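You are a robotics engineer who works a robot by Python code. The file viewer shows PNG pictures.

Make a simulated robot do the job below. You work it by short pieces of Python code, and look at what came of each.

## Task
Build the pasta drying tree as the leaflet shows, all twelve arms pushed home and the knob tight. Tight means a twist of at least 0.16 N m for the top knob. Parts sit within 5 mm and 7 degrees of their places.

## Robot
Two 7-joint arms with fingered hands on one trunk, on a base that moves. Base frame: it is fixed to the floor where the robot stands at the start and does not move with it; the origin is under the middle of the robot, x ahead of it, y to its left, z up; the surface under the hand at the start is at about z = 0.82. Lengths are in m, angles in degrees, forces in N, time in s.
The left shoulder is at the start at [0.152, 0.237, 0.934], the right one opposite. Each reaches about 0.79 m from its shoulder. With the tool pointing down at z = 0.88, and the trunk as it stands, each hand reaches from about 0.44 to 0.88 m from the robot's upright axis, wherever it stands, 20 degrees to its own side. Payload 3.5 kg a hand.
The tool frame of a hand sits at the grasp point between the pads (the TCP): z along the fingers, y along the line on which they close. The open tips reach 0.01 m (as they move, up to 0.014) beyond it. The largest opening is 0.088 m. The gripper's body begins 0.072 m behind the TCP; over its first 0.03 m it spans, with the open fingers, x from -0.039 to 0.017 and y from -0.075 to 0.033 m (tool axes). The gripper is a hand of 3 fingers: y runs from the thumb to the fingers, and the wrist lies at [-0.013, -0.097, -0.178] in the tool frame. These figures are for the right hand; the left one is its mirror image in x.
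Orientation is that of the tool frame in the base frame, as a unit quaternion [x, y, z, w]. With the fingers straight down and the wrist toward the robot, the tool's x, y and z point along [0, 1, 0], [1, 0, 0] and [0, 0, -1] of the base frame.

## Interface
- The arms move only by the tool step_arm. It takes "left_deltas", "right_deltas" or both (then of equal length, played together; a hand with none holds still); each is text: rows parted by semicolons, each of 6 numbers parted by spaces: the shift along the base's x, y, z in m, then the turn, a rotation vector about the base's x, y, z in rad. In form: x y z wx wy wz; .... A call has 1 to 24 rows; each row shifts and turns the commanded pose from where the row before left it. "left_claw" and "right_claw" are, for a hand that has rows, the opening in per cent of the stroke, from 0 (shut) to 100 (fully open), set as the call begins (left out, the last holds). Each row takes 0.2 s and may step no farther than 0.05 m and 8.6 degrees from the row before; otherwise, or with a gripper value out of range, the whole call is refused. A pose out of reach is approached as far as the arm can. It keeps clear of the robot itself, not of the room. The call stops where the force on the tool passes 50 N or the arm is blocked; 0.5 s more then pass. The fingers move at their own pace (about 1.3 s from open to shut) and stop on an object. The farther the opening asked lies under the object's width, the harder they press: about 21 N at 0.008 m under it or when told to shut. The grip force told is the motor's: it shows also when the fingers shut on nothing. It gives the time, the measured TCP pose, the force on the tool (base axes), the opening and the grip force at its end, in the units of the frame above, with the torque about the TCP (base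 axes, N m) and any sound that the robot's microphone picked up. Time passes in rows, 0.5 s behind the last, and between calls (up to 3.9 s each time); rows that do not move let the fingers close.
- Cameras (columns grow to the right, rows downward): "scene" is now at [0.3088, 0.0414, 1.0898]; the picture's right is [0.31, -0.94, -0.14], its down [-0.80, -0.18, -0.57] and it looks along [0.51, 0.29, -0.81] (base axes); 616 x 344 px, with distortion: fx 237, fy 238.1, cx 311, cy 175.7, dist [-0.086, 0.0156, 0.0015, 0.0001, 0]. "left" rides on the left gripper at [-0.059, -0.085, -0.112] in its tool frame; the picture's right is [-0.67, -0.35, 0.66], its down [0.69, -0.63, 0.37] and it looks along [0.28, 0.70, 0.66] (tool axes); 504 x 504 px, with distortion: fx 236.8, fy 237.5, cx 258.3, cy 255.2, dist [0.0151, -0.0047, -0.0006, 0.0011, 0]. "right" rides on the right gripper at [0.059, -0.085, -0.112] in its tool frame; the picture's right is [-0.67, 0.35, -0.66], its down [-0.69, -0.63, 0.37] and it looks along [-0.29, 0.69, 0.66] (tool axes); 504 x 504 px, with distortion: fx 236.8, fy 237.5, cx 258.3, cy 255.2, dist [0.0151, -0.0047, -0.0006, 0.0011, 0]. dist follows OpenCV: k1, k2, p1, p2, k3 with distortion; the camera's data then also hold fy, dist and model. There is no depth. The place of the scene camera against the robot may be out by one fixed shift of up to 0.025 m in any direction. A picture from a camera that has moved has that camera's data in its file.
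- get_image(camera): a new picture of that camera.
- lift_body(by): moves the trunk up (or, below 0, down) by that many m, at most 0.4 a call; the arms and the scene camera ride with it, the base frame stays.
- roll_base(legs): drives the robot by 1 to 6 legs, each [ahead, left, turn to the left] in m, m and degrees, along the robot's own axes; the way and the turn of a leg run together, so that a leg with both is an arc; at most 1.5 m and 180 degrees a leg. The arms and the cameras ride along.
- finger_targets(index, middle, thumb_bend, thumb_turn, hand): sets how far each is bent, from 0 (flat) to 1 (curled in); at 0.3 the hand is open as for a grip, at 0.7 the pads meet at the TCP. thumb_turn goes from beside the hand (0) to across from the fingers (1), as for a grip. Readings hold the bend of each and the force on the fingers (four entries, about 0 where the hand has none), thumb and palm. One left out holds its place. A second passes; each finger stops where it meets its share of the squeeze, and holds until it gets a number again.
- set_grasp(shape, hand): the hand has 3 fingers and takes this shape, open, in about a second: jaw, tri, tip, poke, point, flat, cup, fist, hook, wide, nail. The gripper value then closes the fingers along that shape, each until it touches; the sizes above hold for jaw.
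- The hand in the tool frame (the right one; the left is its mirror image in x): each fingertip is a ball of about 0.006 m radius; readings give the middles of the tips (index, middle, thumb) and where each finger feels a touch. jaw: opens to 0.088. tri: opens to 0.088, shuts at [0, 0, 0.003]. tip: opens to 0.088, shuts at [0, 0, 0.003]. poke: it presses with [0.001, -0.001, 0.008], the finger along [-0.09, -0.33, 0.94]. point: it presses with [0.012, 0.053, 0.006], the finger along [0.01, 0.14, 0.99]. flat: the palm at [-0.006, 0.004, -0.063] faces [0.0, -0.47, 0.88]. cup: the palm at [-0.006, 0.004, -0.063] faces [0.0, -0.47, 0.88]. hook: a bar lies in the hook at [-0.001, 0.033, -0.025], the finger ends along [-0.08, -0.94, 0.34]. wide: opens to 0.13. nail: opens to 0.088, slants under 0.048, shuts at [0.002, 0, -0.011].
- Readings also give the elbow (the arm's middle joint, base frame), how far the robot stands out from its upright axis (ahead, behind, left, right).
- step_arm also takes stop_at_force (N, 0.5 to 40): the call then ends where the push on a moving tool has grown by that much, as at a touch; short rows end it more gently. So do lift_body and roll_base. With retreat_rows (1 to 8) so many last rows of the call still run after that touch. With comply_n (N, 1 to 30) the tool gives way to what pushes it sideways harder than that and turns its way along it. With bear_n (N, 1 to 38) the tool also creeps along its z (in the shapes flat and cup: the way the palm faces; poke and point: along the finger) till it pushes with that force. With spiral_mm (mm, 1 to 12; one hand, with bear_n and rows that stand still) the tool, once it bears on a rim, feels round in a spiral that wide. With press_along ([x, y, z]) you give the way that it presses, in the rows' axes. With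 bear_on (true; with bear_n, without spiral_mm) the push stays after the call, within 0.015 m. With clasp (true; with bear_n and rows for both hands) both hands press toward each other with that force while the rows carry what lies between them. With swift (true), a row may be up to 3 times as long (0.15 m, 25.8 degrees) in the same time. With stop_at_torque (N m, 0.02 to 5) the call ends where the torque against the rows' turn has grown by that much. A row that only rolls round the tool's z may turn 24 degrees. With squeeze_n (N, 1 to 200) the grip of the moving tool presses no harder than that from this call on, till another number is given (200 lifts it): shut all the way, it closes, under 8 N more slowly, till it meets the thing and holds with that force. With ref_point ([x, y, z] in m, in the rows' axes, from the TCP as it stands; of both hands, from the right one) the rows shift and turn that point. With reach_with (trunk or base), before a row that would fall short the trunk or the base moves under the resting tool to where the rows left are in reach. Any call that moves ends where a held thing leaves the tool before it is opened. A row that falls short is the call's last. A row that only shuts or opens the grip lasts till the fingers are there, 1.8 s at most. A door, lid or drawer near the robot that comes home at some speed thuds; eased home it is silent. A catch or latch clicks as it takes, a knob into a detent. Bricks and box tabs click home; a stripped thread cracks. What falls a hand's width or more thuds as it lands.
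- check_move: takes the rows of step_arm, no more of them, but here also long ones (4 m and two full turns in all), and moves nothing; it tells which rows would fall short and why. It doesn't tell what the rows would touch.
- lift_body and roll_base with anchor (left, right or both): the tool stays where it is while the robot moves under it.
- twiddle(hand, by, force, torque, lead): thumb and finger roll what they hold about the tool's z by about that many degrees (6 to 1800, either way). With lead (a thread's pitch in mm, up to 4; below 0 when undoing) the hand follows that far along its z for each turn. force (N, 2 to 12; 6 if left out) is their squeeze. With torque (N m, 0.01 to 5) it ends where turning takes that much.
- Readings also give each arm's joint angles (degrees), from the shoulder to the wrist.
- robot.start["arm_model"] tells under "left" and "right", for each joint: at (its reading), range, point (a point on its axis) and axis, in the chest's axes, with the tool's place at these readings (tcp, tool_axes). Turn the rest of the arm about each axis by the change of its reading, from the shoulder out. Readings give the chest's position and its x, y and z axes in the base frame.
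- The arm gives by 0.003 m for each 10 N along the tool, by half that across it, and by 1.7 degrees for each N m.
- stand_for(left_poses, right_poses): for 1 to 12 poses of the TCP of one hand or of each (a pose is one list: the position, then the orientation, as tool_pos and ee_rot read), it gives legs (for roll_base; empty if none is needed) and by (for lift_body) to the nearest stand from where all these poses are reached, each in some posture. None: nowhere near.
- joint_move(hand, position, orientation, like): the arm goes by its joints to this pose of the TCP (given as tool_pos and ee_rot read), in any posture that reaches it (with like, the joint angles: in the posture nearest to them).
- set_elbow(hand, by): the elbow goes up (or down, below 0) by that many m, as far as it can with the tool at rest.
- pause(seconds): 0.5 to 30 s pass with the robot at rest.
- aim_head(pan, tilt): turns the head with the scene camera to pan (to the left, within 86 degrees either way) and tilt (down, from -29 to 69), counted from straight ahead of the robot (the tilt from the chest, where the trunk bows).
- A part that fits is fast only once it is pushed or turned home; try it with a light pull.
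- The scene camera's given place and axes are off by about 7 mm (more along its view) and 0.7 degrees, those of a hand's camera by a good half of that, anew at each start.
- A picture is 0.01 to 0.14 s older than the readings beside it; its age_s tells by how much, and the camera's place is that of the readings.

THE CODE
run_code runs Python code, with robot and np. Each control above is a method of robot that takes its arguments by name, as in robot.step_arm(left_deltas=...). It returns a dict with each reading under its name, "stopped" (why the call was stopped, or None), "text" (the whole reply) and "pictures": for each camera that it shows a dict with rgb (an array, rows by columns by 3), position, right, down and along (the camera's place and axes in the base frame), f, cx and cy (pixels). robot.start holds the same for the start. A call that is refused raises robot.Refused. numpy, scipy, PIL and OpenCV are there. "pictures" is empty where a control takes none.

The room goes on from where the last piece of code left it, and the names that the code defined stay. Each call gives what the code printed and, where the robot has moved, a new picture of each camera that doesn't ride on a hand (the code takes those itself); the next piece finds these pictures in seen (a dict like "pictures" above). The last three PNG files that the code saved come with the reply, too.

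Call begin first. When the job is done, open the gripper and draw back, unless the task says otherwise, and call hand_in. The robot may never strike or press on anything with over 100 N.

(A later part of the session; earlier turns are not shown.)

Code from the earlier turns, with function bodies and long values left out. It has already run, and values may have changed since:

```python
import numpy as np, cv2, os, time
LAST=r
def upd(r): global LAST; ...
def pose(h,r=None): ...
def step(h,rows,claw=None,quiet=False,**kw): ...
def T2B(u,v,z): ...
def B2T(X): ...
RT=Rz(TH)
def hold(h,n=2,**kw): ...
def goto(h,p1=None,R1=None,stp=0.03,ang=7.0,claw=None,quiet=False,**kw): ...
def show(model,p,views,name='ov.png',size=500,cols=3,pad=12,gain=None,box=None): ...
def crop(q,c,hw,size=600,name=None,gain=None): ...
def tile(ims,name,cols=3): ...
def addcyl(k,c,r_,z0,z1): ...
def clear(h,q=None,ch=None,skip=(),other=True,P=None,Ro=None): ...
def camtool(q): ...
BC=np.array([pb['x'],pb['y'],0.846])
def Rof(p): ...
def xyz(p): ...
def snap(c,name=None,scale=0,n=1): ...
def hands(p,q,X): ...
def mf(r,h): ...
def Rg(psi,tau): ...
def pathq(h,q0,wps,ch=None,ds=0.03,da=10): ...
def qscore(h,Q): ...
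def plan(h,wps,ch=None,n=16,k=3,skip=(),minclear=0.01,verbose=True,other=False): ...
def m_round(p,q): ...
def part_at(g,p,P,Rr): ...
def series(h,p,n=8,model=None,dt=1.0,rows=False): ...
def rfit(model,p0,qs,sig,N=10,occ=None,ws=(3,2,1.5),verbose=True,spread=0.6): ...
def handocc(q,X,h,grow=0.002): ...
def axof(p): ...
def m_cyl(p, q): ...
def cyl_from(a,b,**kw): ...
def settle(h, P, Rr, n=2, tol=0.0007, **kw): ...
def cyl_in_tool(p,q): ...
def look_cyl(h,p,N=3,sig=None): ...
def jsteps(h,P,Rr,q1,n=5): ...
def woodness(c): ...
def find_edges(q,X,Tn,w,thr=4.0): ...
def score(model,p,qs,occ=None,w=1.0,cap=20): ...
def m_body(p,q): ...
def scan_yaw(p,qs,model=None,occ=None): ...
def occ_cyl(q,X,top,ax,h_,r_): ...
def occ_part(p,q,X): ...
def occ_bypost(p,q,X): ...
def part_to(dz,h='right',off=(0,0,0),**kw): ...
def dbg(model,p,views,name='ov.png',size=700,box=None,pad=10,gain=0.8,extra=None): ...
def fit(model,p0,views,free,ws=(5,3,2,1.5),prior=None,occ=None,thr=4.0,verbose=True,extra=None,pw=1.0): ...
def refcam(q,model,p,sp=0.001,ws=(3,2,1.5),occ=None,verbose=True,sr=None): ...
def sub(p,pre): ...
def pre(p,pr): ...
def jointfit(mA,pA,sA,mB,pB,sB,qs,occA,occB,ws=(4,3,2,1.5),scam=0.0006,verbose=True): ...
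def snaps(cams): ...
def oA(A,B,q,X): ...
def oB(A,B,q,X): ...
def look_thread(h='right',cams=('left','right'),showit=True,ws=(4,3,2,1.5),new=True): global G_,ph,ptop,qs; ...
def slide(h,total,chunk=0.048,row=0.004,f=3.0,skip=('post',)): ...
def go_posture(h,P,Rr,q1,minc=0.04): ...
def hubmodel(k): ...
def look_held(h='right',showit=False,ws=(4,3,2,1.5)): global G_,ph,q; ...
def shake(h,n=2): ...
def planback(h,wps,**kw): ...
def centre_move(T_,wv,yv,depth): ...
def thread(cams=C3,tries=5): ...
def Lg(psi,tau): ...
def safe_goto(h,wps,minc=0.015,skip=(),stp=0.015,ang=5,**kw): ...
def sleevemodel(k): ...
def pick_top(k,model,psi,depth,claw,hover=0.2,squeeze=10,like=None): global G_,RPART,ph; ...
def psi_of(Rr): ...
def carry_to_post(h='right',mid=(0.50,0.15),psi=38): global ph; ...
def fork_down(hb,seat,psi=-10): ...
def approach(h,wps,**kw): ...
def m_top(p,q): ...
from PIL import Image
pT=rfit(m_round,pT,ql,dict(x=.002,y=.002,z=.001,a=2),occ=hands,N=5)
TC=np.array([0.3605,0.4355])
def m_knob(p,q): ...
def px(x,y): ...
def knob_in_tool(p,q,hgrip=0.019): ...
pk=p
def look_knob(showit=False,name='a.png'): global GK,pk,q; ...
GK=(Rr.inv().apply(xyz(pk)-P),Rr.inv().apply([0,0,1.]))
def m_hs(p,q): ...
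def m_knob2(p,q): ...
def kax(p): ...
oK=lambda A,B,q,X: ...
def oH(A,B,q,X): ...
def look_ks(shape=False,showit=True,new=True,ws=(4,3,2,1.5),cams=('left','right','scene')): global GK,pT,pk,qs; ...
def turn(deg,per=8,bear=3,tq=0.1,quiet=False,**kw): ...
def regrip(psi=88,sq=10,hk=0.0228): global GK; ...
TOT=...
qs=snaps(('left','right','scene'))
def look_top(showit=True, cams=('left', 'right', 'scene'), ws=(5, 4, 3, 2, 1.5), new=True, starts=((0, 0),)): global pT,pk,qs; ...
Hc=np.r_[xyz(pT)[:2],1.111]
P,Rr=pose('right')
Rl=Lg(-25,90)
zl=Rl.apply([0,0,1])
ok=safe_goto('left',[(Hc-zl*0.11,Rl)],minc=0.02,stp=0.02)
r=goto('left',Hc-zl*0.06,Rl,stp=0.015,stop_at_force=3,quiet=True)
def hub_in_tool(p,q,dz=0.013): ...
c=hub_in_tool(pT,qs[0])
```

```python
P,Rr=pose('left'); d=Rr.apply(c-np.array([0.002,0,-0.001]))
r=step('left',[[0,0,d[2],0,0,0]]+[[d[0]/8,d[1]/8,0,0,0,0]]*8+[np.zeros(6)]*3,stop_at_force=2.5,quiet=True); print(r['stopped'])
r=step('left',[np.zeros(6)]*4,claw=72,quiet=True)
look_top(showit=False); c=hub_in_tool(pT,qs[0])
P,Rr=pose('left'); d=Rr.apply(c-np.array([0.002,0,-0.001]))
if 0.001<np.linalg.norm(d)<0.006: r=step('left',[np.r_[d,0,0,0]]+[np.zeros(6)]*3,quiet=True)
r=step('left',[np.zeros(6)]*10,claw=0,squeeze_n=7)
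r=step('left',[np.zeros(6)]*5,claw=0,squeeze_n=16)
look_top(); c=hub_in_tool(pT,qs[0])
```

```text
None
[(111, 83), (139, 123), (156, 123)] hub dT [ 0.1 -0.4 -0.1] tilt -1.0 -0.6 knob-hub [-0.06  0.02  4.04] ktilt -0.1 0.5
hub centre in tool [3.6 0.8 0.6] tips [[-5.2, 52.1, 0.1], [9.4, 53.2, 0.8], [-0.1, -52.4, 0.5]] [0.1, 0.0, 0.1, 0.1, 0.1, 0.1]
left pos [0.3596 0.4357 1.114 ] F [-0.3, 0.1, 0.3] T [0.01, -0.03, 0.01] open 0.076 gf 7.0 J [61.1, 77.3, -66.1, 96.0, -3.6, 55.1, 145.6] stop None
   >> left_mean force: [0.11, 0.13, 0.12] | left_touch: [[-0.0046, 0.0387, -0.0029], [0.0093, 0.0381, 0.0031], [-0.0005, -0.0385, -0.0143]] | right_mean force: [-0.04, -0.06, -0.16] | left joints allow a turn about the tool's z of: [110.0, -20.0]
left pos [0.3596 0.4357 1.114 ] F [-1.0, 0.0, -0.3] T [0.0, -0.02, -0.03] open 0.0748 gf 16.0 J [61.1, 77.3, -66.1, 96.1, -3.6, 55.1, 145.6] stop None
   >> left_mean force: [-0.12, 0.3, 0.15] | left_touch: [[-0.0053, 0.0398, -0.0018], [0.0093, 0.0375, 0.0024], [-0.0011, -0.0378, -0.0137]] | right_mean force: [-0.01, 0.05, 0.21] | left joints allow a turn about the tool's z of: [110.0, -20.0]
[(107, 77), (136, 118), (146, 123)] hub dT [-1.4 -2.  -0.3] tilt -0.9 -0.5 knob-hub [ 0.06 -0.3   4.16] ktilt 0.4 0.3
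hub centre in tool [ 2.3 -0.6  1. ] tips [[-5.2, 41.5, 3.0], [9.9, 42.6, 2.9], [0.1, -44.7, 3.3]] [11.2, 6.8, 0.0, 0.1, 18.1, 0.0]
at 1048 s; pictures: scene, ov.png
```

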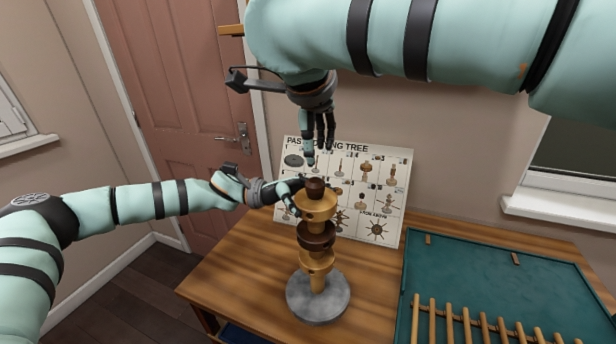

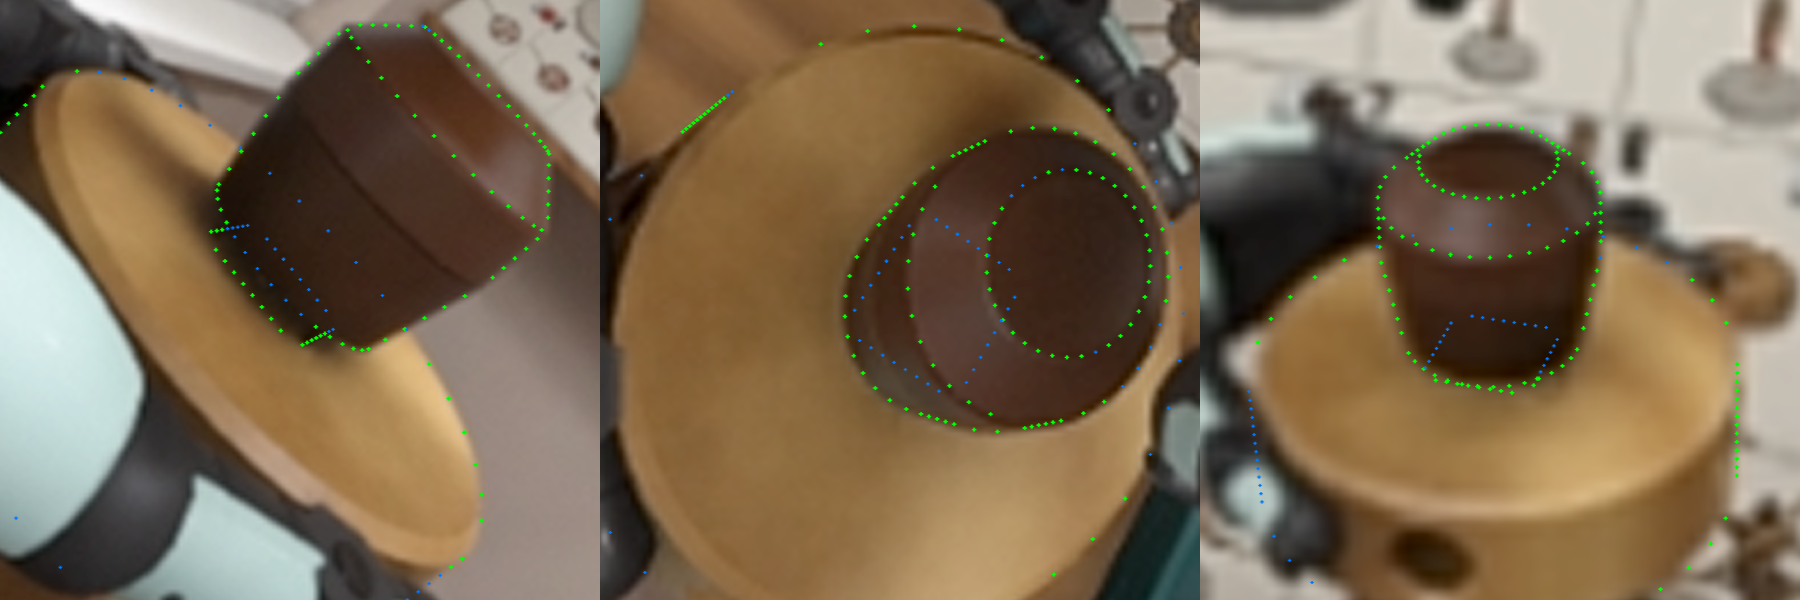

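```python
def knob_fit(q,sz=.002):
    sig=dict(x=.002,y=.002,z=sz)
    p=fit(m_knob,dict(pk,rx=0,ry=0),[q],list(sig),ws=(4,3,2,1.5),occ=hands,thr=2,prior={k:(pk[k],s) for k,s in sig.items()},verbose=False); return p
def regrip(psi=88,sq=12,hk=0.0235,verbose=False):
    global GK
    step('right',[np.zeros(6)]*3,claw=58,quiet=True)
    kc=xyz(pk).copy(); R1=Rg(psi,0); P1=kc+[0,0,hk]-R1.apply([0,-0.0022,0])
    P,Rr=pose('right')
    if P[2]>P1[2]+0.02:
        r=goto('right',P1+[0,0,0.035],R1,ang=8,quiet=True); r=goto('right',P1,R1,stp=0.008,quiet=True,stop_at_force=3)
    else: r=goto('right',P1,R1,ang=8,quiet=True)
    if r['bad']: return False
    for i in range(3):
        hold('right',2); q=snap('right'); q['usemask']=False; p=knob_fit(q,0.0003); Pc,Rc=camtool(q)
        g=Rc.inv().apply(xyz(p)-Pc); e_=g-np.array([0,-0.0022,hk])
        if verbose: print('  g',(g*1000).round(1),p['_q'])
        if abs(e_[0])<0.0009 and abs(e_[1])<0.0012 and abs(e_[2])<0.0015: break
        if np.linalg.norm(e_)>0.006: print('large offset',e_); return False
        step('right',[np.r_[Rc.apply(e_),0,0,0]],quiet=True)
    r=step('right',[np.zeros(6)]*7,claw=0,squeeze_n=sq,quiet=True)
    GK=(np.array([g[0],-0.0026,g[2]]),np.array([0,0,-1.])); F=mf(r,'right')
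    if np.linalg.norm(F)>3: print('grip force',F)
    return True
def kheight(showit=False):
    global pk
    q=snap('left'); q['usemask']=False; ql_=q
    p=fit(m_knob,dict(pk,rx=0,ry=0),[q],['x','y','z'],ws=(3,2,1.5),occ=hands,thr=2,prior=dict(x=(KXY[0],.0006),y=(KXY[1],.0006),z=(pk['z'],.002)),verbose=False); pk['z']=p['z']
    print('   knob z-1.124 mm',round((p['z']-1.124)*1000,2),p['_q'],'xy',((xyz(p)[:2]-KXY)*1000).round(1),'left F',LAST['left_wrist_force'],'T',LAST['left_wrist_torque'])
    if showit: show(m_knob,p,[q],'a.png',gain=0.6,pad=25,size=700)
KXY=xyz(pk)[:2].copy(); kheight()
for i in range(3):
    if not regrip(verbose=True): break
    R_=pose('right')[1]; r=turn(-92,bear=4); TOT+=-np.degrees((pose('right')[1]*R_.inv()).as_rotvec()[2]); print('total',round(TOT),r['right_fingertips']); kheight(True)
    if r['stopped']: break
```

```text
knob z-1.124 mm 4.04 [(77, 60)] xy [-0.3 -0.4] left F [-1.0, 0.0, -0.3] T [0.0, -0.02, -0.03]
  g [-0.9 -1.9 23.6] [(53, 52)]
  g [-1.3 -2.6 23.1] [(52, 49)]
  g [ 1.4 -2.9 22.6] [(55, 49)]
turned -92.1 z 1.1521 F [-2.22  1.08  3.85] T [0.05, 0.06, 0.03] open 0.027 None []
total 363 [[0.0073, 0.0187, 0.005], [-0.0073, 0.0183, 0.003], [0.0012, -0.0239, 0.002]]
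   knob z-1.124 mm 3.77 [(58, 31)] xy [-0.5 -0.6] left F [2.8, -0.3, -0.2] T [-0.05, -0.04, -0.03]
  g [-1.2 -2.8 22.2] [(57, 54)]
  g [ 0.2 -1.9 23.7] [(54, 52)]
turned -91.9 z 1.1501 F [-2.97  0.92  4.05] T [0.02, 0.09, 0.05] open 0.0287 None []
total 455 [[0.007, 0.0178, 0.0031], [-0.0067, 0.0171, 0.0032], [-0.0006, -0.0239, 0.0017]]
   knob z-1.124 mm 3.6 [(59, 31)] xy [-0.3 -0.5] left F [3.0, 0.1, 0.0] T [-0.01, -0.01, -0.05]
  g [ 1.1 -2.  23.2] [(51, 45)]
  g [ 0.1 -1.1 23.9] [(56, 49)]
turned -92.3 z 1.1508 F [-2.81 -0.81  4.15] T [0.0, 0.04, 0.04] open 0.0272 None []
total 547 [[0.007, 0.019, 0.0032], [-0.0075, 0.0189, 0.0031], [-0.0013, -0.0227, 0.0019]]
   knob z-1.124 mm 4.2 [(60, 36)] xy [-0.9 -0.8] left F [4.1, 0.7, 0.9] T [-0.03, -0.07, -0.06]
at 1086 s; pictures: scene, a.png
```

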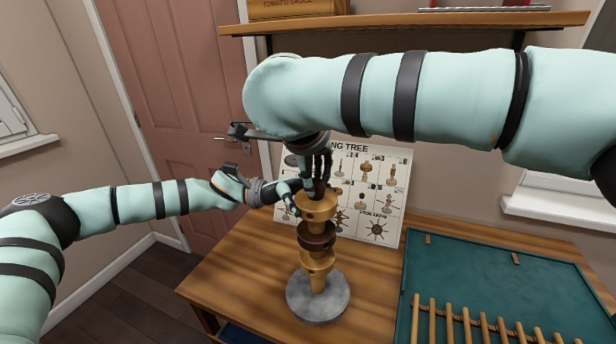

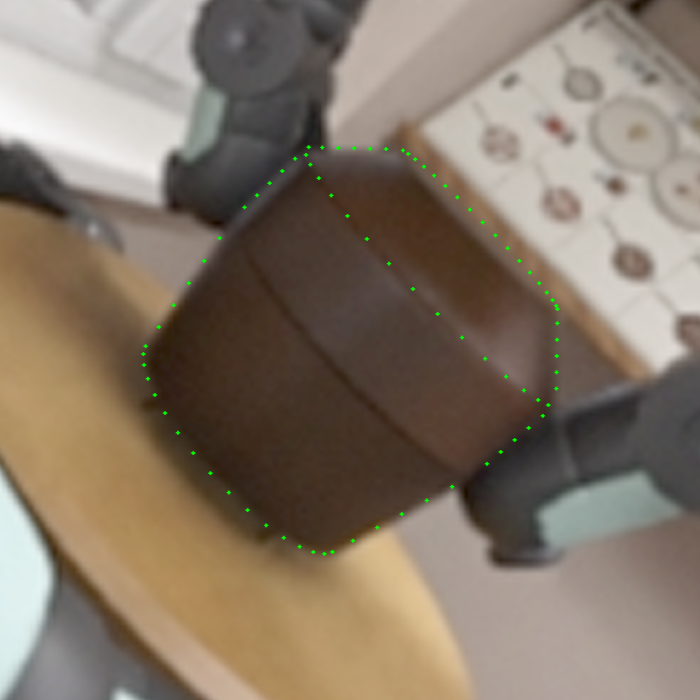

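```python
qprev=qs[0]
step('right',[np.zeros(6)]*4,claw=58,quiet=True); hold('right',2)
look_top(showit=False)
c_=np.r_[KXY,1.135]
tile([crop(qprev,c_,50,800,gain=0.6),crop(qs[0],c_,50,800,gain=0.6)],'a.png',2)
```

```text
[(108, 74), (96, 85), (77, 62)] hub dT [-2.4 -2.8 -0.3] tilt -1.4 -0.0 knob-hub [-0.21 -0.53  3.58] ktilt 0.4 0.1
at 1089 s; pictures: scene, a.png
```

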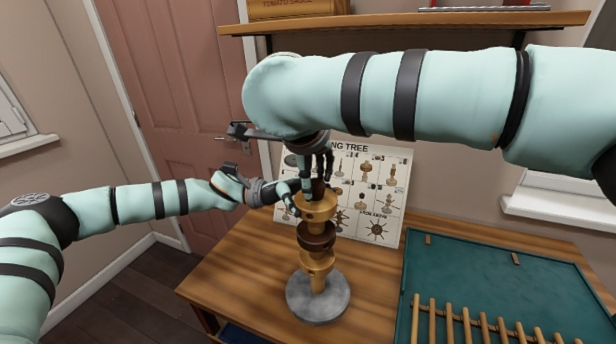

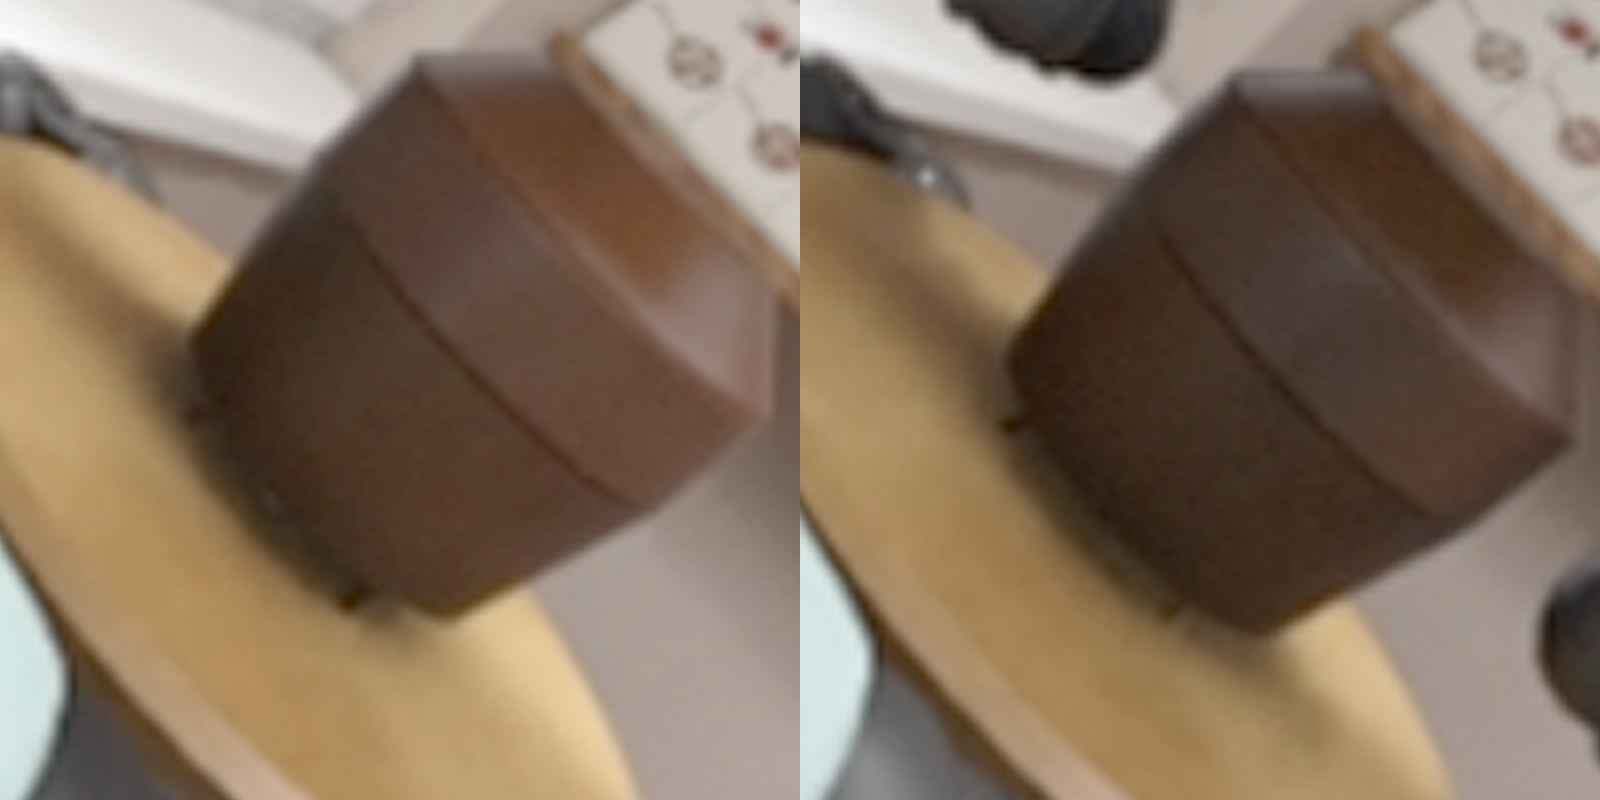

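```python
def turn(deg,per=8,bear=3,tq=0.1,quiet=False,shift=(0,0,0),**kw):
    P,Rr=pose('right'); off=Rr.apply([GK[0][0],GK[0][1],0]); n=int(np.ceil(abs(deg)/per))
    k=dict(ref_point=[float(x) for x in off],**kw)
    if bear: k['bear_n']=bear
    if tq: k['stop_at_torque']=tq
    r=step('right',[np.r_[np.array(shift)/n,0,0,np.radians(deg)/n]]*n+[np.zeros(6)]*2,quiet=True,**k)
    P1,R1=pose('right'); dd=np.degrees((R1*Rr.inv()).as_rotvec()[2]); r['dd']=dd
    if not quiet: print('turned',round(dd,1),'z',round(P1[2],4),'F',mf(r,'right'),'T',r['right_wrist_torque'],'LT',r['left_wrist_torque'],'open',r['right_opening'],r['stopped'],[l for l in r['text'].split('\n') if 'sound' in l or 'heard' in l or 'click' in l or 'crack' in l])
    return r
def strokes(n,bear=2.5):
    global TOT
    for i in range(n):
        if not regrip(): return False
        r=turn(-92,bear=bear,tq=0.09,shift=(-0.001,0,0)); TOT+=-r['dd']
        if r['stopped']: return False
        step('right',[np.zeros(6)]*3,claw=58,quiet=True); print('total',round(TOT),end=' '); look_top(showit=False,cams=('left','right','scene'))
    return True
strokes(6)
tile([crop(qprev,c_,50,700,gain=0.6),crop(qs[0],c_,50,700,gain=0.6)],'a.png',2)
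```

```text
turned -92.0 z 1.149 F [-1.61 -1.23  2.35] T [0.0, -0.02, 0.03] LT [-0.03, -0.03, -0.04] open 0.028 None []
total 639 [(107, 73), (89, 72), (71, 47)] hub dT [-2.9 -2.7 -0.3] tilt -1.3 -0.2 knob-hub [-0.21 -0.65  3.6 ] ktilt -0.2 -0.1
turned -92.0 z 1.1509 F [-1.69 -0.94  2.79] T [0.01, 0.01, 0.04] LT [-0.04, -0.04, -0.03] open 0.0276 None []
total 731 [(107, 76), (90, 80), (77, 58)] hub dT [-3.  -3.  -0.4] tilt -1.5 -0.3 knob-hub [-0.22 -0.44  3.33] ktilt 0.4 -0.1
turned -91.9 z 1.1479 F [-1.15 -0.16  2.59] T [-0.01, 0.02, 0.05] LT [0.01, 0.0, -0.04] open 0.0279 None []
total 823 [(106, 75), (85, 72), (79, 55)] hub dT [-3.3 -3.2 -0.4] tilt -1.5 -0.4 knob-hub [-0.25 -0.53  3.25] ktilt 0.0 -0.2
turned -92.2 z 1.1493 F [ 1.01 -0.06  1.59] T [0.03, 0.01, 0.02] LT [-0.02, -0.04, -0.03] open 0.027 None []
total 916 [(106, 78), (87, 72), (85, 60)] hub dT [-3.4 -3.3 -0.6] tilt -1.2 -0.2 knob-hub [-0.39 -0.63  2.78] ktilt -0.0 -0.3
turned -92.0 z 1.1493 F [-0.09 -1.59  2.64] T [-0.01, 0.0, 0.06] LT [-0.05, 0.0, -0.02] open 0.0281 None []
total 1008 [(105, 82), (85, 62), (83, 66)] hub dT [-3.7 -3.2 -0.5] tilt -1.1 -0.5 knob-hub [-0.07 -0.52  2.53] ktilt 0.2 -0.5
turned -92.3 z 1.1508 F [-1.94 -1.25  2.32] T [-0.02, 0.03, 0.04] LT [-0.03, -0.02, -0.07] open 0.0288 None []
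total 1100 [(99, 82), (90, 73), (83, 68)] hub dT [-3.3 -4.2 -0.1] tilt 0.3 0.4 knob-hub [-0.5  -0.06  1.68] ktilt 0.4 -0.3
at 1168 s; pictures: scene, a.png
```

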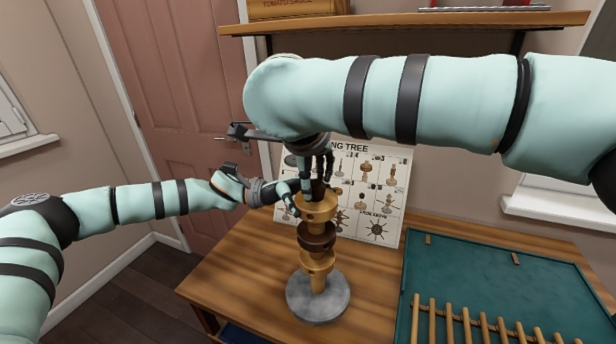

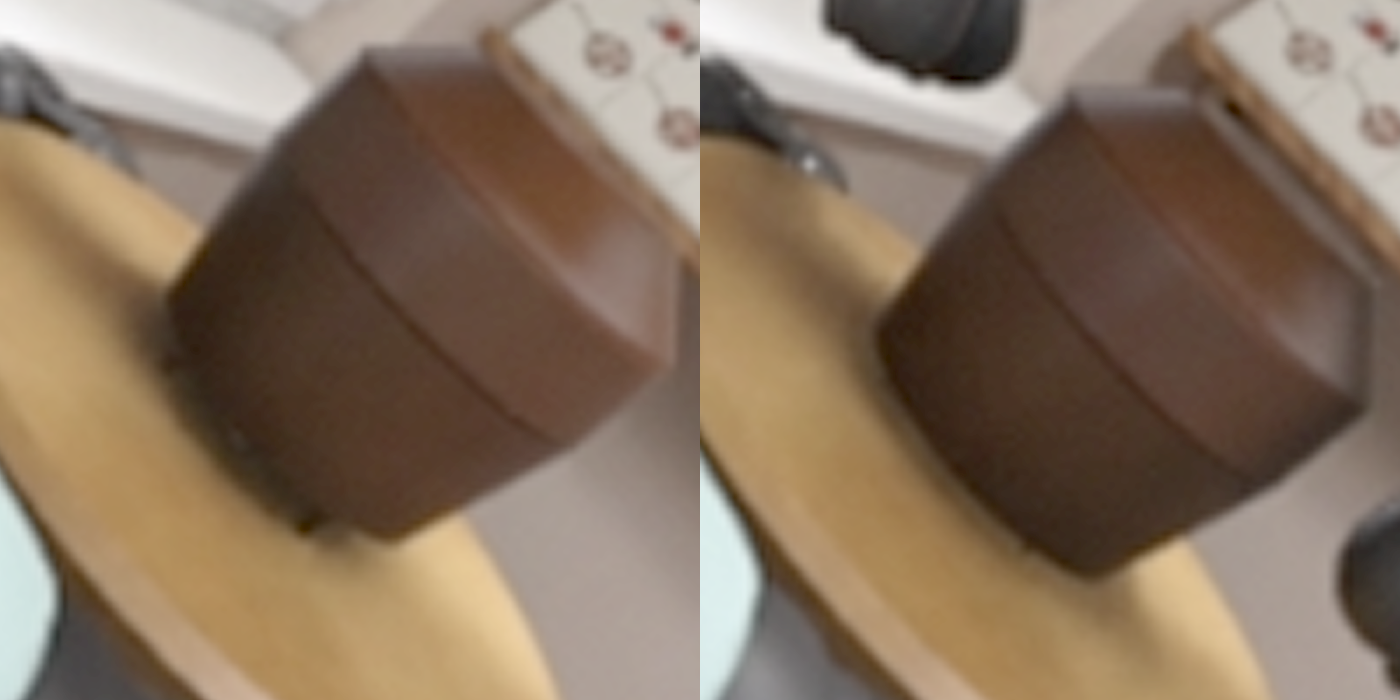

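```python
d=RT.apply([0.003,0.0025,0]); step('left',[np.r_[d/2,0,0,0]]*2+[np.zeros(6)]*2,quiet=True); look_top(showit=False); c=hub_in_tool(pT,qs[0])
strokes(6)
tile([crop(qprev,c_,50,700,gain=0.6),crop(snap('left'),c_,50,700,gain=0.6)],'a.png',2)
```

```text
[(97, 78), (90, 70), (69, 37)] hub dT [-0.1 -1.8  0. ] tilt -0.4 0.6 knob-hub [-1.46  1.04  1.69] ktilt -0.0 0.1
hub centre in tool [ 3.3 -0.7  4.4] tips [[-4.1, 39.6, 3.5], [10.2, 40.7, 4.6], [1.5, -47.1, 2.6]] [11.6, 5.7, 0.0, 0.0, 16.6, 0.1]
turned -92.0 z 1.1486 F [0.69 1.56 2.26] T [0.03, -0.03, 0.01] LT [-0.03, -0.01, -0.04] open 0.0278 None []
total 1192 [(101, 86), (87, 70), (78, 56)] hub dT [-0.6 -0.6 -0. ] tilt -0.3 0.4 knob-hub [-0.56  0.19  1.47] ktilt -0.2 0.1
turned -92.0 z 1.1479 F [-0.28 -1.07  2.37] T [0.0, 0.0, 0.04] LT [-0.01, -0.02, 0.01] open 0.0285 None []
total 1284 [(99, 83), (86, 77), (86, 67)] hub dT [-0.8 -0.5  0. ] tilt -0.2 0.7 knob-hub [-0.35  0.29  1.24] ktilt -0.1 -0.0
turned -92.0 z 1.1481 F [ 0.45 -1.56  2.2 ] T [0.02, -0.03, 0.03] LT [0.03, -0.03, -0.01] open 0.0266 None []
total 1376 [(98, 84), (87, 68), (82, 62)] hub dT [-0.8 -0.6 -0.1] tilt -0.5 0.3 knob-hub [-0.52  0.17  1.  ] ktilt 0.1 -0.1
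turned -92.0 z 1.1467 F [-0.74 -0.43  2.48] T [-0.03, 0.06, 0.01] LT [-0.01, -0.03, -0.04] open 0.0271 None []
total 1468 [(97, 87), (90, 80), (80, 58)] hub dT [-1.  -0.7  0. ] tilt -0.5 0.7 knob-hub [-0.42  0.12  0.69] ktilt 0.1 0.1
turned -21.1 z 1.1477 F [-0.4  0.8  1.8] T [0.05, -0.03, 0.11] LT [-0.08, -0.11, -0.11] open 0.0246 stopped in row 4 (right hand): the torque grew by the amount asked; the commanded pose is now the measured one []
at 1231 s; pictures: scene, a.png
```

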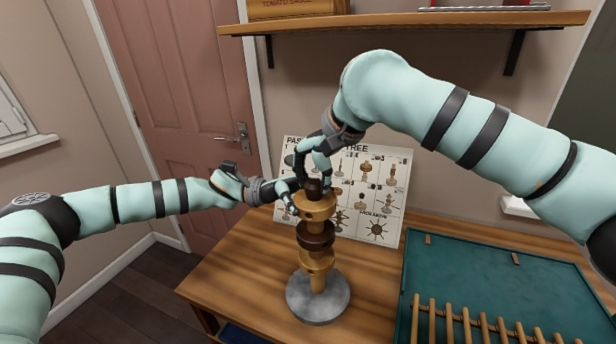

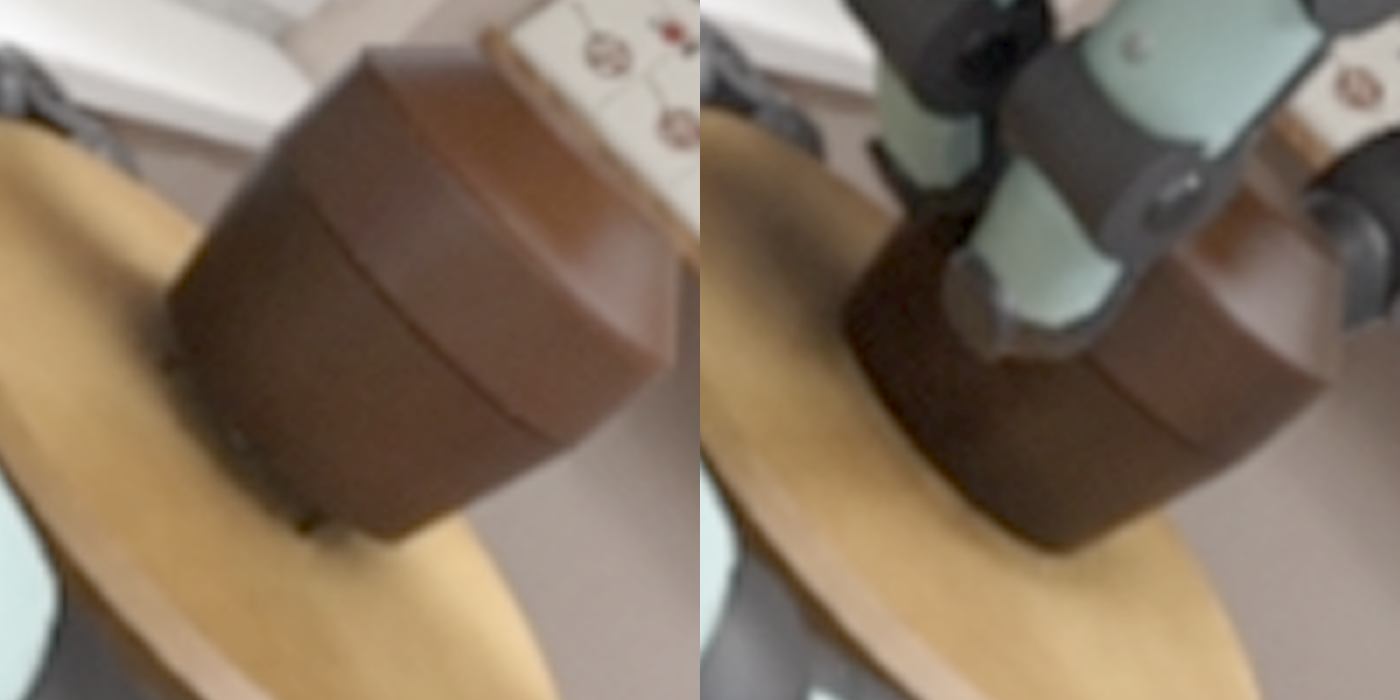

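```python
step('right',[np.zeros(6)]*4,claw=58,quiet=True); step('left',[np.zeros(6)]*3,claw=0,squeeze_n=21,quiet=True); look_top(showit=False)
def tq(n=5):
    A=[]
    for i in range(n):
        r=upd(robot.pause(seconds=0.5)); A.append([r['right_wrist_torque'][2],r['left_wrist_torque'][2]])
    return np.mean(A,0).round(3)
print('zero',tq())
ok=regrip(psi=70,sq=21,verbose=True); print(ok,tq(),LAST['right_fingertips'],LAST['right_finger forces'],mf(LAST,'right'))
for i in range(14):
    r=turn(-2.5,per=1.3,bear=0,tq=0,quiet=True); t=tq(3)
    print(i,'psi',round(float(np.degrees((pose('right')[1]*Rg(70,0).inv()).as_rotvec()[2])),1),'torque R,L',t,'open',r['right_opening'],'F',mf(r,'right'),np.round(np.array(r['right_fingertips'])*1000,1).tolist(),r['stopped'])
    if r['stopped'] or t[0]>0.215 or r['right_opening']<0.021: break
```

```text
[(73, 66), (86, 82), (101, 88)] hub dT [-0.5 -0.5 -0. ] tilt -0.5 0.6 knob-hub [-0.43 -0.53  0.66] ktilt -0.6 0.1
zero [ 0.01  -0.014]
  g [ 0.2 -1.3 24.7] [(54, 47)]
True [0.02  0.016] [[0.0061, 0.0197, 0.0041], [-0.007, 0.017, 0.0032], [-0.0008, -0.0228, 0.0023]] [9.9, 10.2, 0.0, 0.0, 19.3, 0.0] [-0.27  0.67 -0.3 ]
0 psi -2.5 torque R,L [ 0.03  -0.003] open 0.0244 F [-0.16 -0.39 -0.2 ] [[6.1, 19.7, 4.1], [-7.6, 17.3, 2.7], [0.1, -21.7, 1.4]] None
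1 psi -4.8 torque R,L [ 0.06  -0.043] open 0.0242 F [ 1.31  0.89 -0.18] [[6.1, 19.7, 4.1], [-9.1, 18.3, 3.2], [-1.8, -22.3, 2.0]] None
2 psi -7.3 torque R,L [ 0.143 -0.16 ] open 0.0231 F [ 2.76  0.32 -0.23] [[7.9, 18.5, 4.2], [-7.1, 18.3, 2.8], [-1.2, -22.0, 2.2]] None
3 psi -9.7 torque R,L [ 0.207 -0.207] open 0.0229 F [ 3.28  0.4  -0.02] [[7.9, 18.5, 4.2], [-7.1, 18.3, 2.8], [0.4, -21.9, 2.1]] None
4 psi -12.1 torque R,L [ 0.23  -0.243] open 0.0236 F [ 2.73  0.82 -0.29] [[7.2, 19.0, 3.5], [-7.1, 18.3, 2.8], [0.4, -21.4, 2.0]] None
at 1257 s; pictures: scene
```

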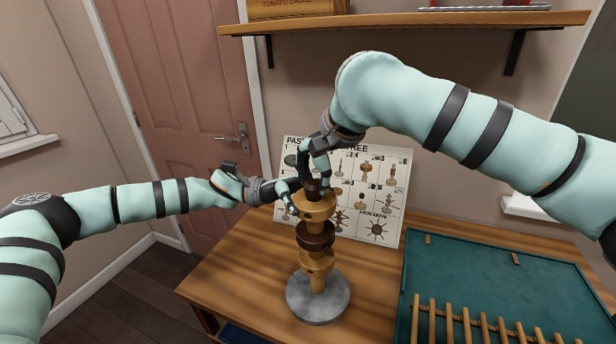

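```python
print(tq(8))
r=turn(4,per=2,bear=0,tq=0,quiet=True); print('eased',tq(3))
step('right',[np.zeros(6)]*4,claw=58,quiet=True); P,Rr=pose('right'); goto('right',P+[0,0,0.07],Rr,stp=0.015,quiet=True,stop_at_force=4); print('free',tq(4))
look_top(showit=False)
tile([crop(qs[0],c_,50,700,gain=0.6),crop(qs[1],c_,50,700,gain=0.6),crop(qs[2],c_,25,700,gain=0.6)],'a.png',3)
```

```text
[ 0.171 -0.174]
eased [ 0.067 -0.05 ]
free [-0.01  -0.018]
[(98, 81), (124, 108), (132, 105)] hub dT [-1.2 -0.7  0.1] tilt -0.4 0.6 knob-hub [-0.39 -0.48  0.8 ] ktilt -0.5 0.0
at 1270 s; pictures: scene
```

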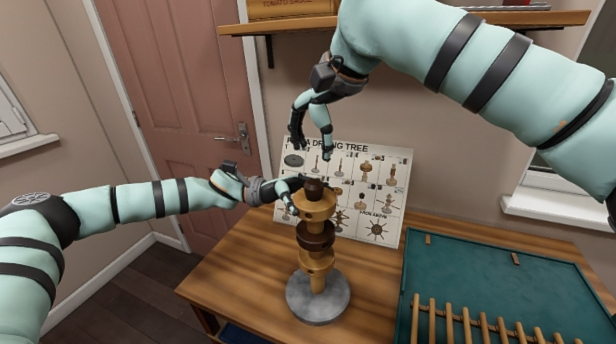

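```python
ok=regrip(psi=80,sq=21,verbose=True); print(ok,tq(3),LAST['right_finger forces'],mf(LAST,'right'))
n_hi=0
for i in range(24):
    t0=t[0] if i else 0
    dd=-2.5 if t0<0.2 else (-1.5 if t0<0.25 else -0.5)
    r=turn(dd,per=1.3,bear=0,tq=0,quiet=True); ti=(r['right_wrist_torque'][2],r['left_wrist_torque'][2]); t=tq(2); t=np.array([(t[0]-t[1])/2])
    print(i,'psi',round(float(np.degrees((pose('right')[1]*Rg(80,0).inv()).as_rotvec()[2])),1),ti,'torque',t.round(3),'open',r['right_opening'],'F',mf(r,'right'),r['stopped'],[l for l in r['text'].split('\n') if 'sound' in l.lower()])
    n_hi+=t[0]>0.235
    if r['stopped'] or t[0]>0.29 or n_hi>=5 or r['right_opening']<0.0205: break
r=turn(4,per=2,bear=0,tq=0,quiet=True); step('right',[np.zeros(6)]*4,claw=58,quiet=True); look_top(showit=False); c=hub_in_tool(pT,qs[0])
tile([crop(qs[0],c_,50,600,gain=0.6),crop(qs[1],c_,50,600,gain=0.6),crop(qs[2],c_,25,600,gain=0.6)],'a.png',3)
```

```text
g [ 2.7 -1.5 23.9] [(57, 56)]
  g [-0.7 -2.2 24.5] [(56, 52)]
True [-0.027  0.007] [11.1, 9.9, 0.0, 0.1, 20.4, 0.0] [ 0.12 -0.22  0.07]
0 psi -2.5 (0.0, -0.01) torque [0.005] open 0.0241 F [-0.73 -0.57  1.25] None []
1 psi -4.7 (0.09, -0.05) torque [0.05] open 0.0237 F [-0.17  0.21  1.7 ] None []
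2 psi -7.3 (0.14, -0.1) torque [0.122] open 0.0236 F [-0.8  -0.41  1.4 ] None []
3 psi -9.5 (0.24, -0.18) torque [0.198] open 0.0227 F [-0.5  -0.2   0.25] None []
4 psi -11.9 (0.25, -0.24) torque [0.248] open 0.0226 F [-1.61 -0.33 -0.03] None []
5 psi -13.6 (0.28, -0.24) torque [0.265] open 0.0226 F [ 0.05 -0.57  1.89] None []
6 psi -14.2 (0.26, -0.25) torque [0.245] open 0.0226 F [-0.65 -0.51  1.07] None []
7 psi -15.6 (0.28, -0.27) torque [0.278] open 0.0229 F [-1.87 -0.36  0.6 ] None []
8 psi -16.0 (0.26, -0.24) torque [0.275] open 0.0225 F [-0.41  1.03 -0.14] None []
[(72, 64), (88, 81), (102, 86)] hub dT [-0.9 -0.9  0.2] tilt -0.2 0.6 knob-hub [-0.57 -0.67  0.61] ktilt -0.3 -0.1
hub centre in tool [ 3.4 -3.1  4.1] tips [[-5.4, 38.3, 4.5], [10.0, 39.0, 4.1], [-1.6, -47.2, 1.8]] [12.9, 7.0, 0.0, 0.0, 19.6, 0.0]
at 1300 s; pictures: scene, a.png
```

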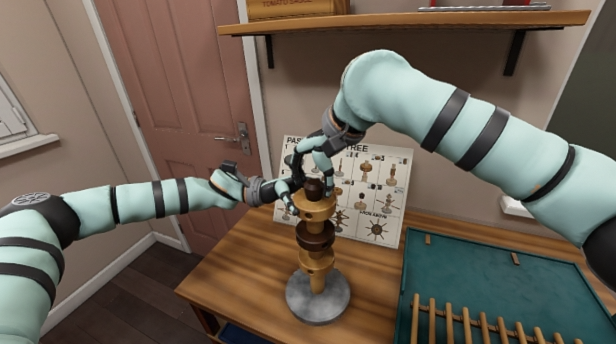

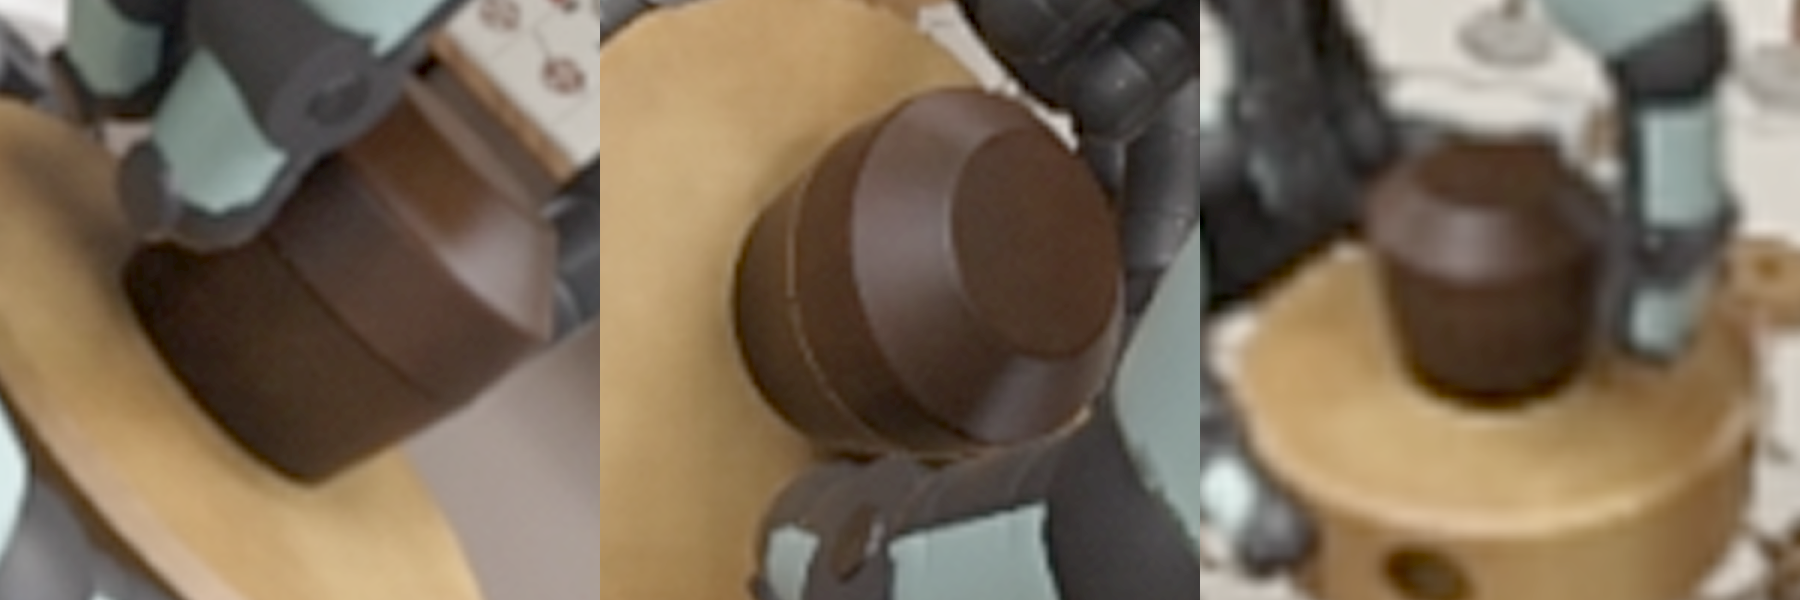

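```python
P,Rr=pose('right'); goto('right',P+[0,0,0.07],Rr,stp=0.015,quiet=True,stop_at_force=4)
r=step('left',[np.zeros(6)]*3,claw=0,squeeze_n=6,quiet=True)
r=step('left',[np.zeros(6)]*5,claw=85,quiet=True)
P,Rr=pose('left'); goto('left',P-zl*0.10,Rr,stp=0.015,quiet=True,stop_at_force=3); hold('left',2)
look_top()
print(LAST['right_joint angles'])
ok=safe_goto('right',[(T2B(0.50,0.10,1.2),Rg(75,0))],minc=0.02,stp=0.025); print(ok)
upd(robot.aim_head(pan=-5,tilt=40)); q=snap('scene'); Image.fromarray(q['rgb']).resize((1848,1032),Image.LANCZOS).save('a.png')
```

```text
[(132, 95), (153, 119), (152, 135)] hub dT [-0.8 -0.6  0.1] tilt -0.4 0.2 knob-hub [-0.14 -0.3   0.49] ktilt -0.5 0.4
[110.2, 14.3, -50.7, 60.8, 115.5, -92.0, 31.4]
path 34 (0.045, 'knobtop') [92, 42, -43, 84, 130, -101, 20]
True
at 1315 s; pictures: scene, ov.png, a.png
```

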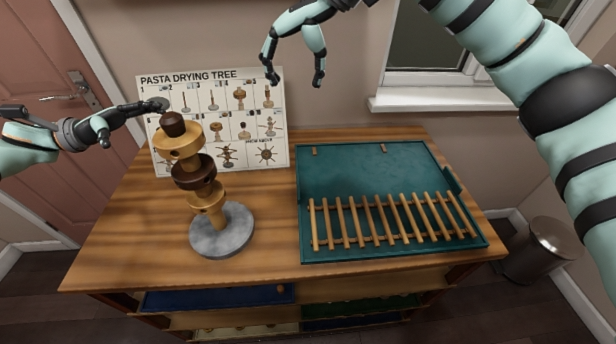

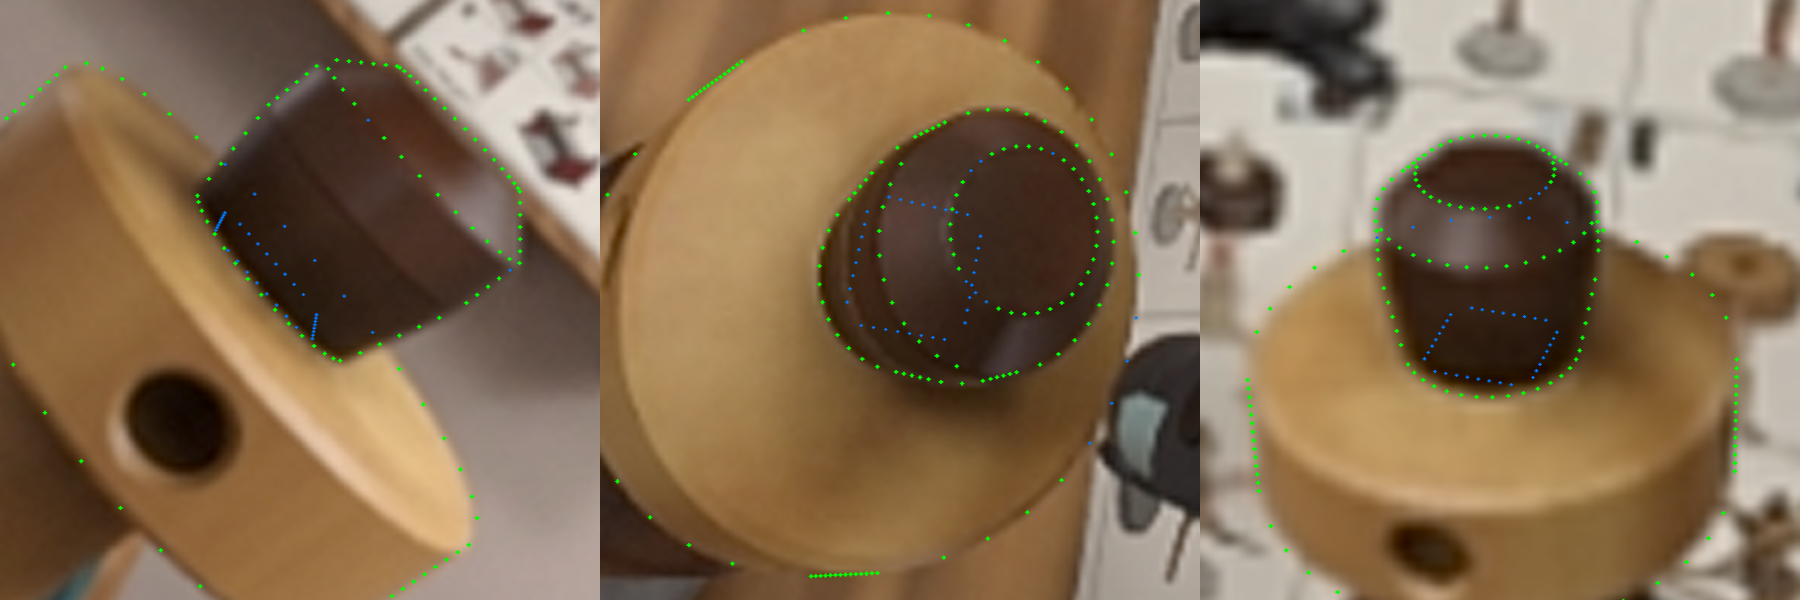

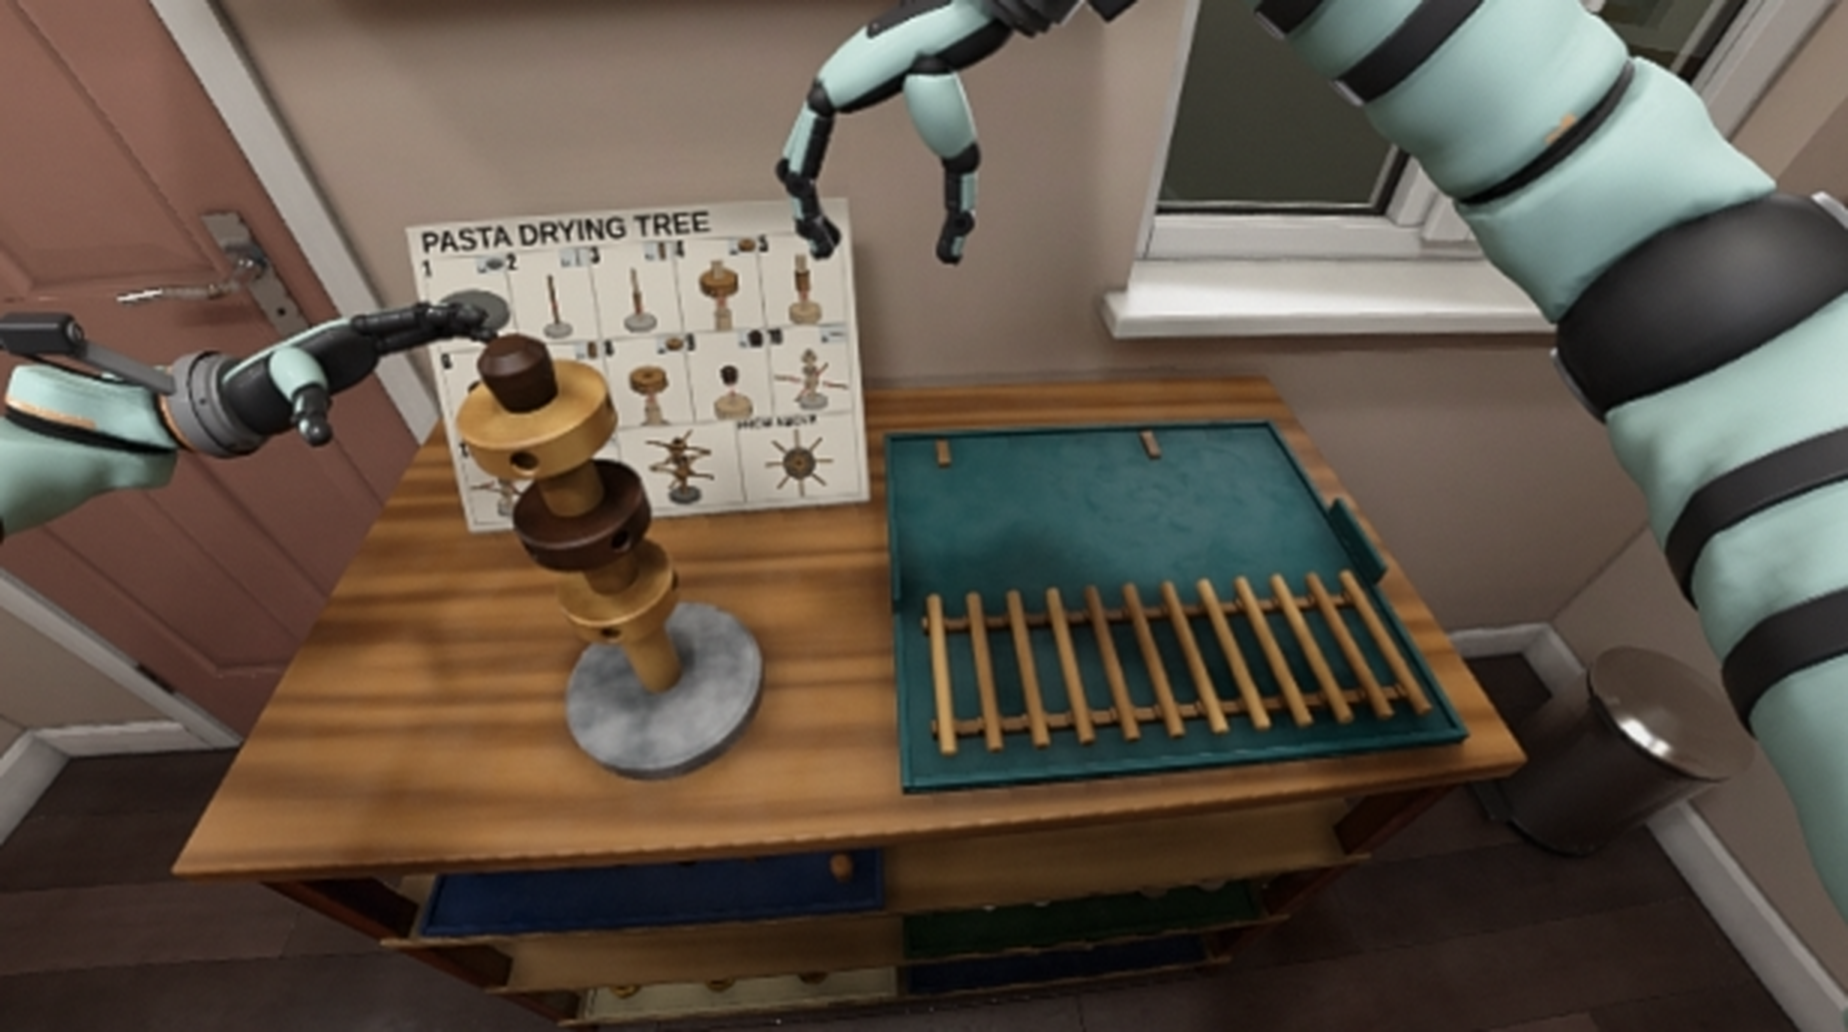

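```python
A0=T2B(0.465,0.067,0.842)
for psi in (90,):
    plan('right',[(A0+[0,0,0.2],Rg(psi,0)),(A0+[0,0,0.003],Rg(psi,0))],skip=('rack','table'),k=4)
ok=safe_goto('right',[(T2B(0.465,0.03,1.05),Rg(88,0)),(T2B(0.475,0.067,0.91),Rg(90,0))],minc=0.02,stp=0.025); print(ok); hold('right',3)
qa1=snap('right'); qa1['usemask']=False; Image.fromarray(qa1['rgb']).resize((1260,1260),Image.LANCZOS).save('a.png')
```

```text
45 [82, 53, -62, 99, -92, 75, 127] -> [64, 44, -70, 89, -99, 58, 121] (0.047, 'handleL') ('jpath', (0.053, 'shelf'))
    41 [68, 43, -41, 98, 123, -95, 0] -> [48, 33, -43, 88, 101, -83, -22] (0.047, 'handleL') ('jpath', (0.108, 'h3'))
    4 [136, 41, -143, 98, 9, 42, 73] -> [106, 34, -135, 88, 13, 24, 63] (0.047, 'handleL') ('jpath', (0.033, 'h3'))
    3 [117, 55, -112, 99, 161, -45, -46] -> [93, 43, -113, 89, 150, -28, -61] (0.047, 'handleL') ('jpath', (0.07, 'h3'))
path 34 (0.052, 'rack') [54, 36, -41, 91, 108, -88, -14]
True
at 1320 s; pictures: scene, a.png
```

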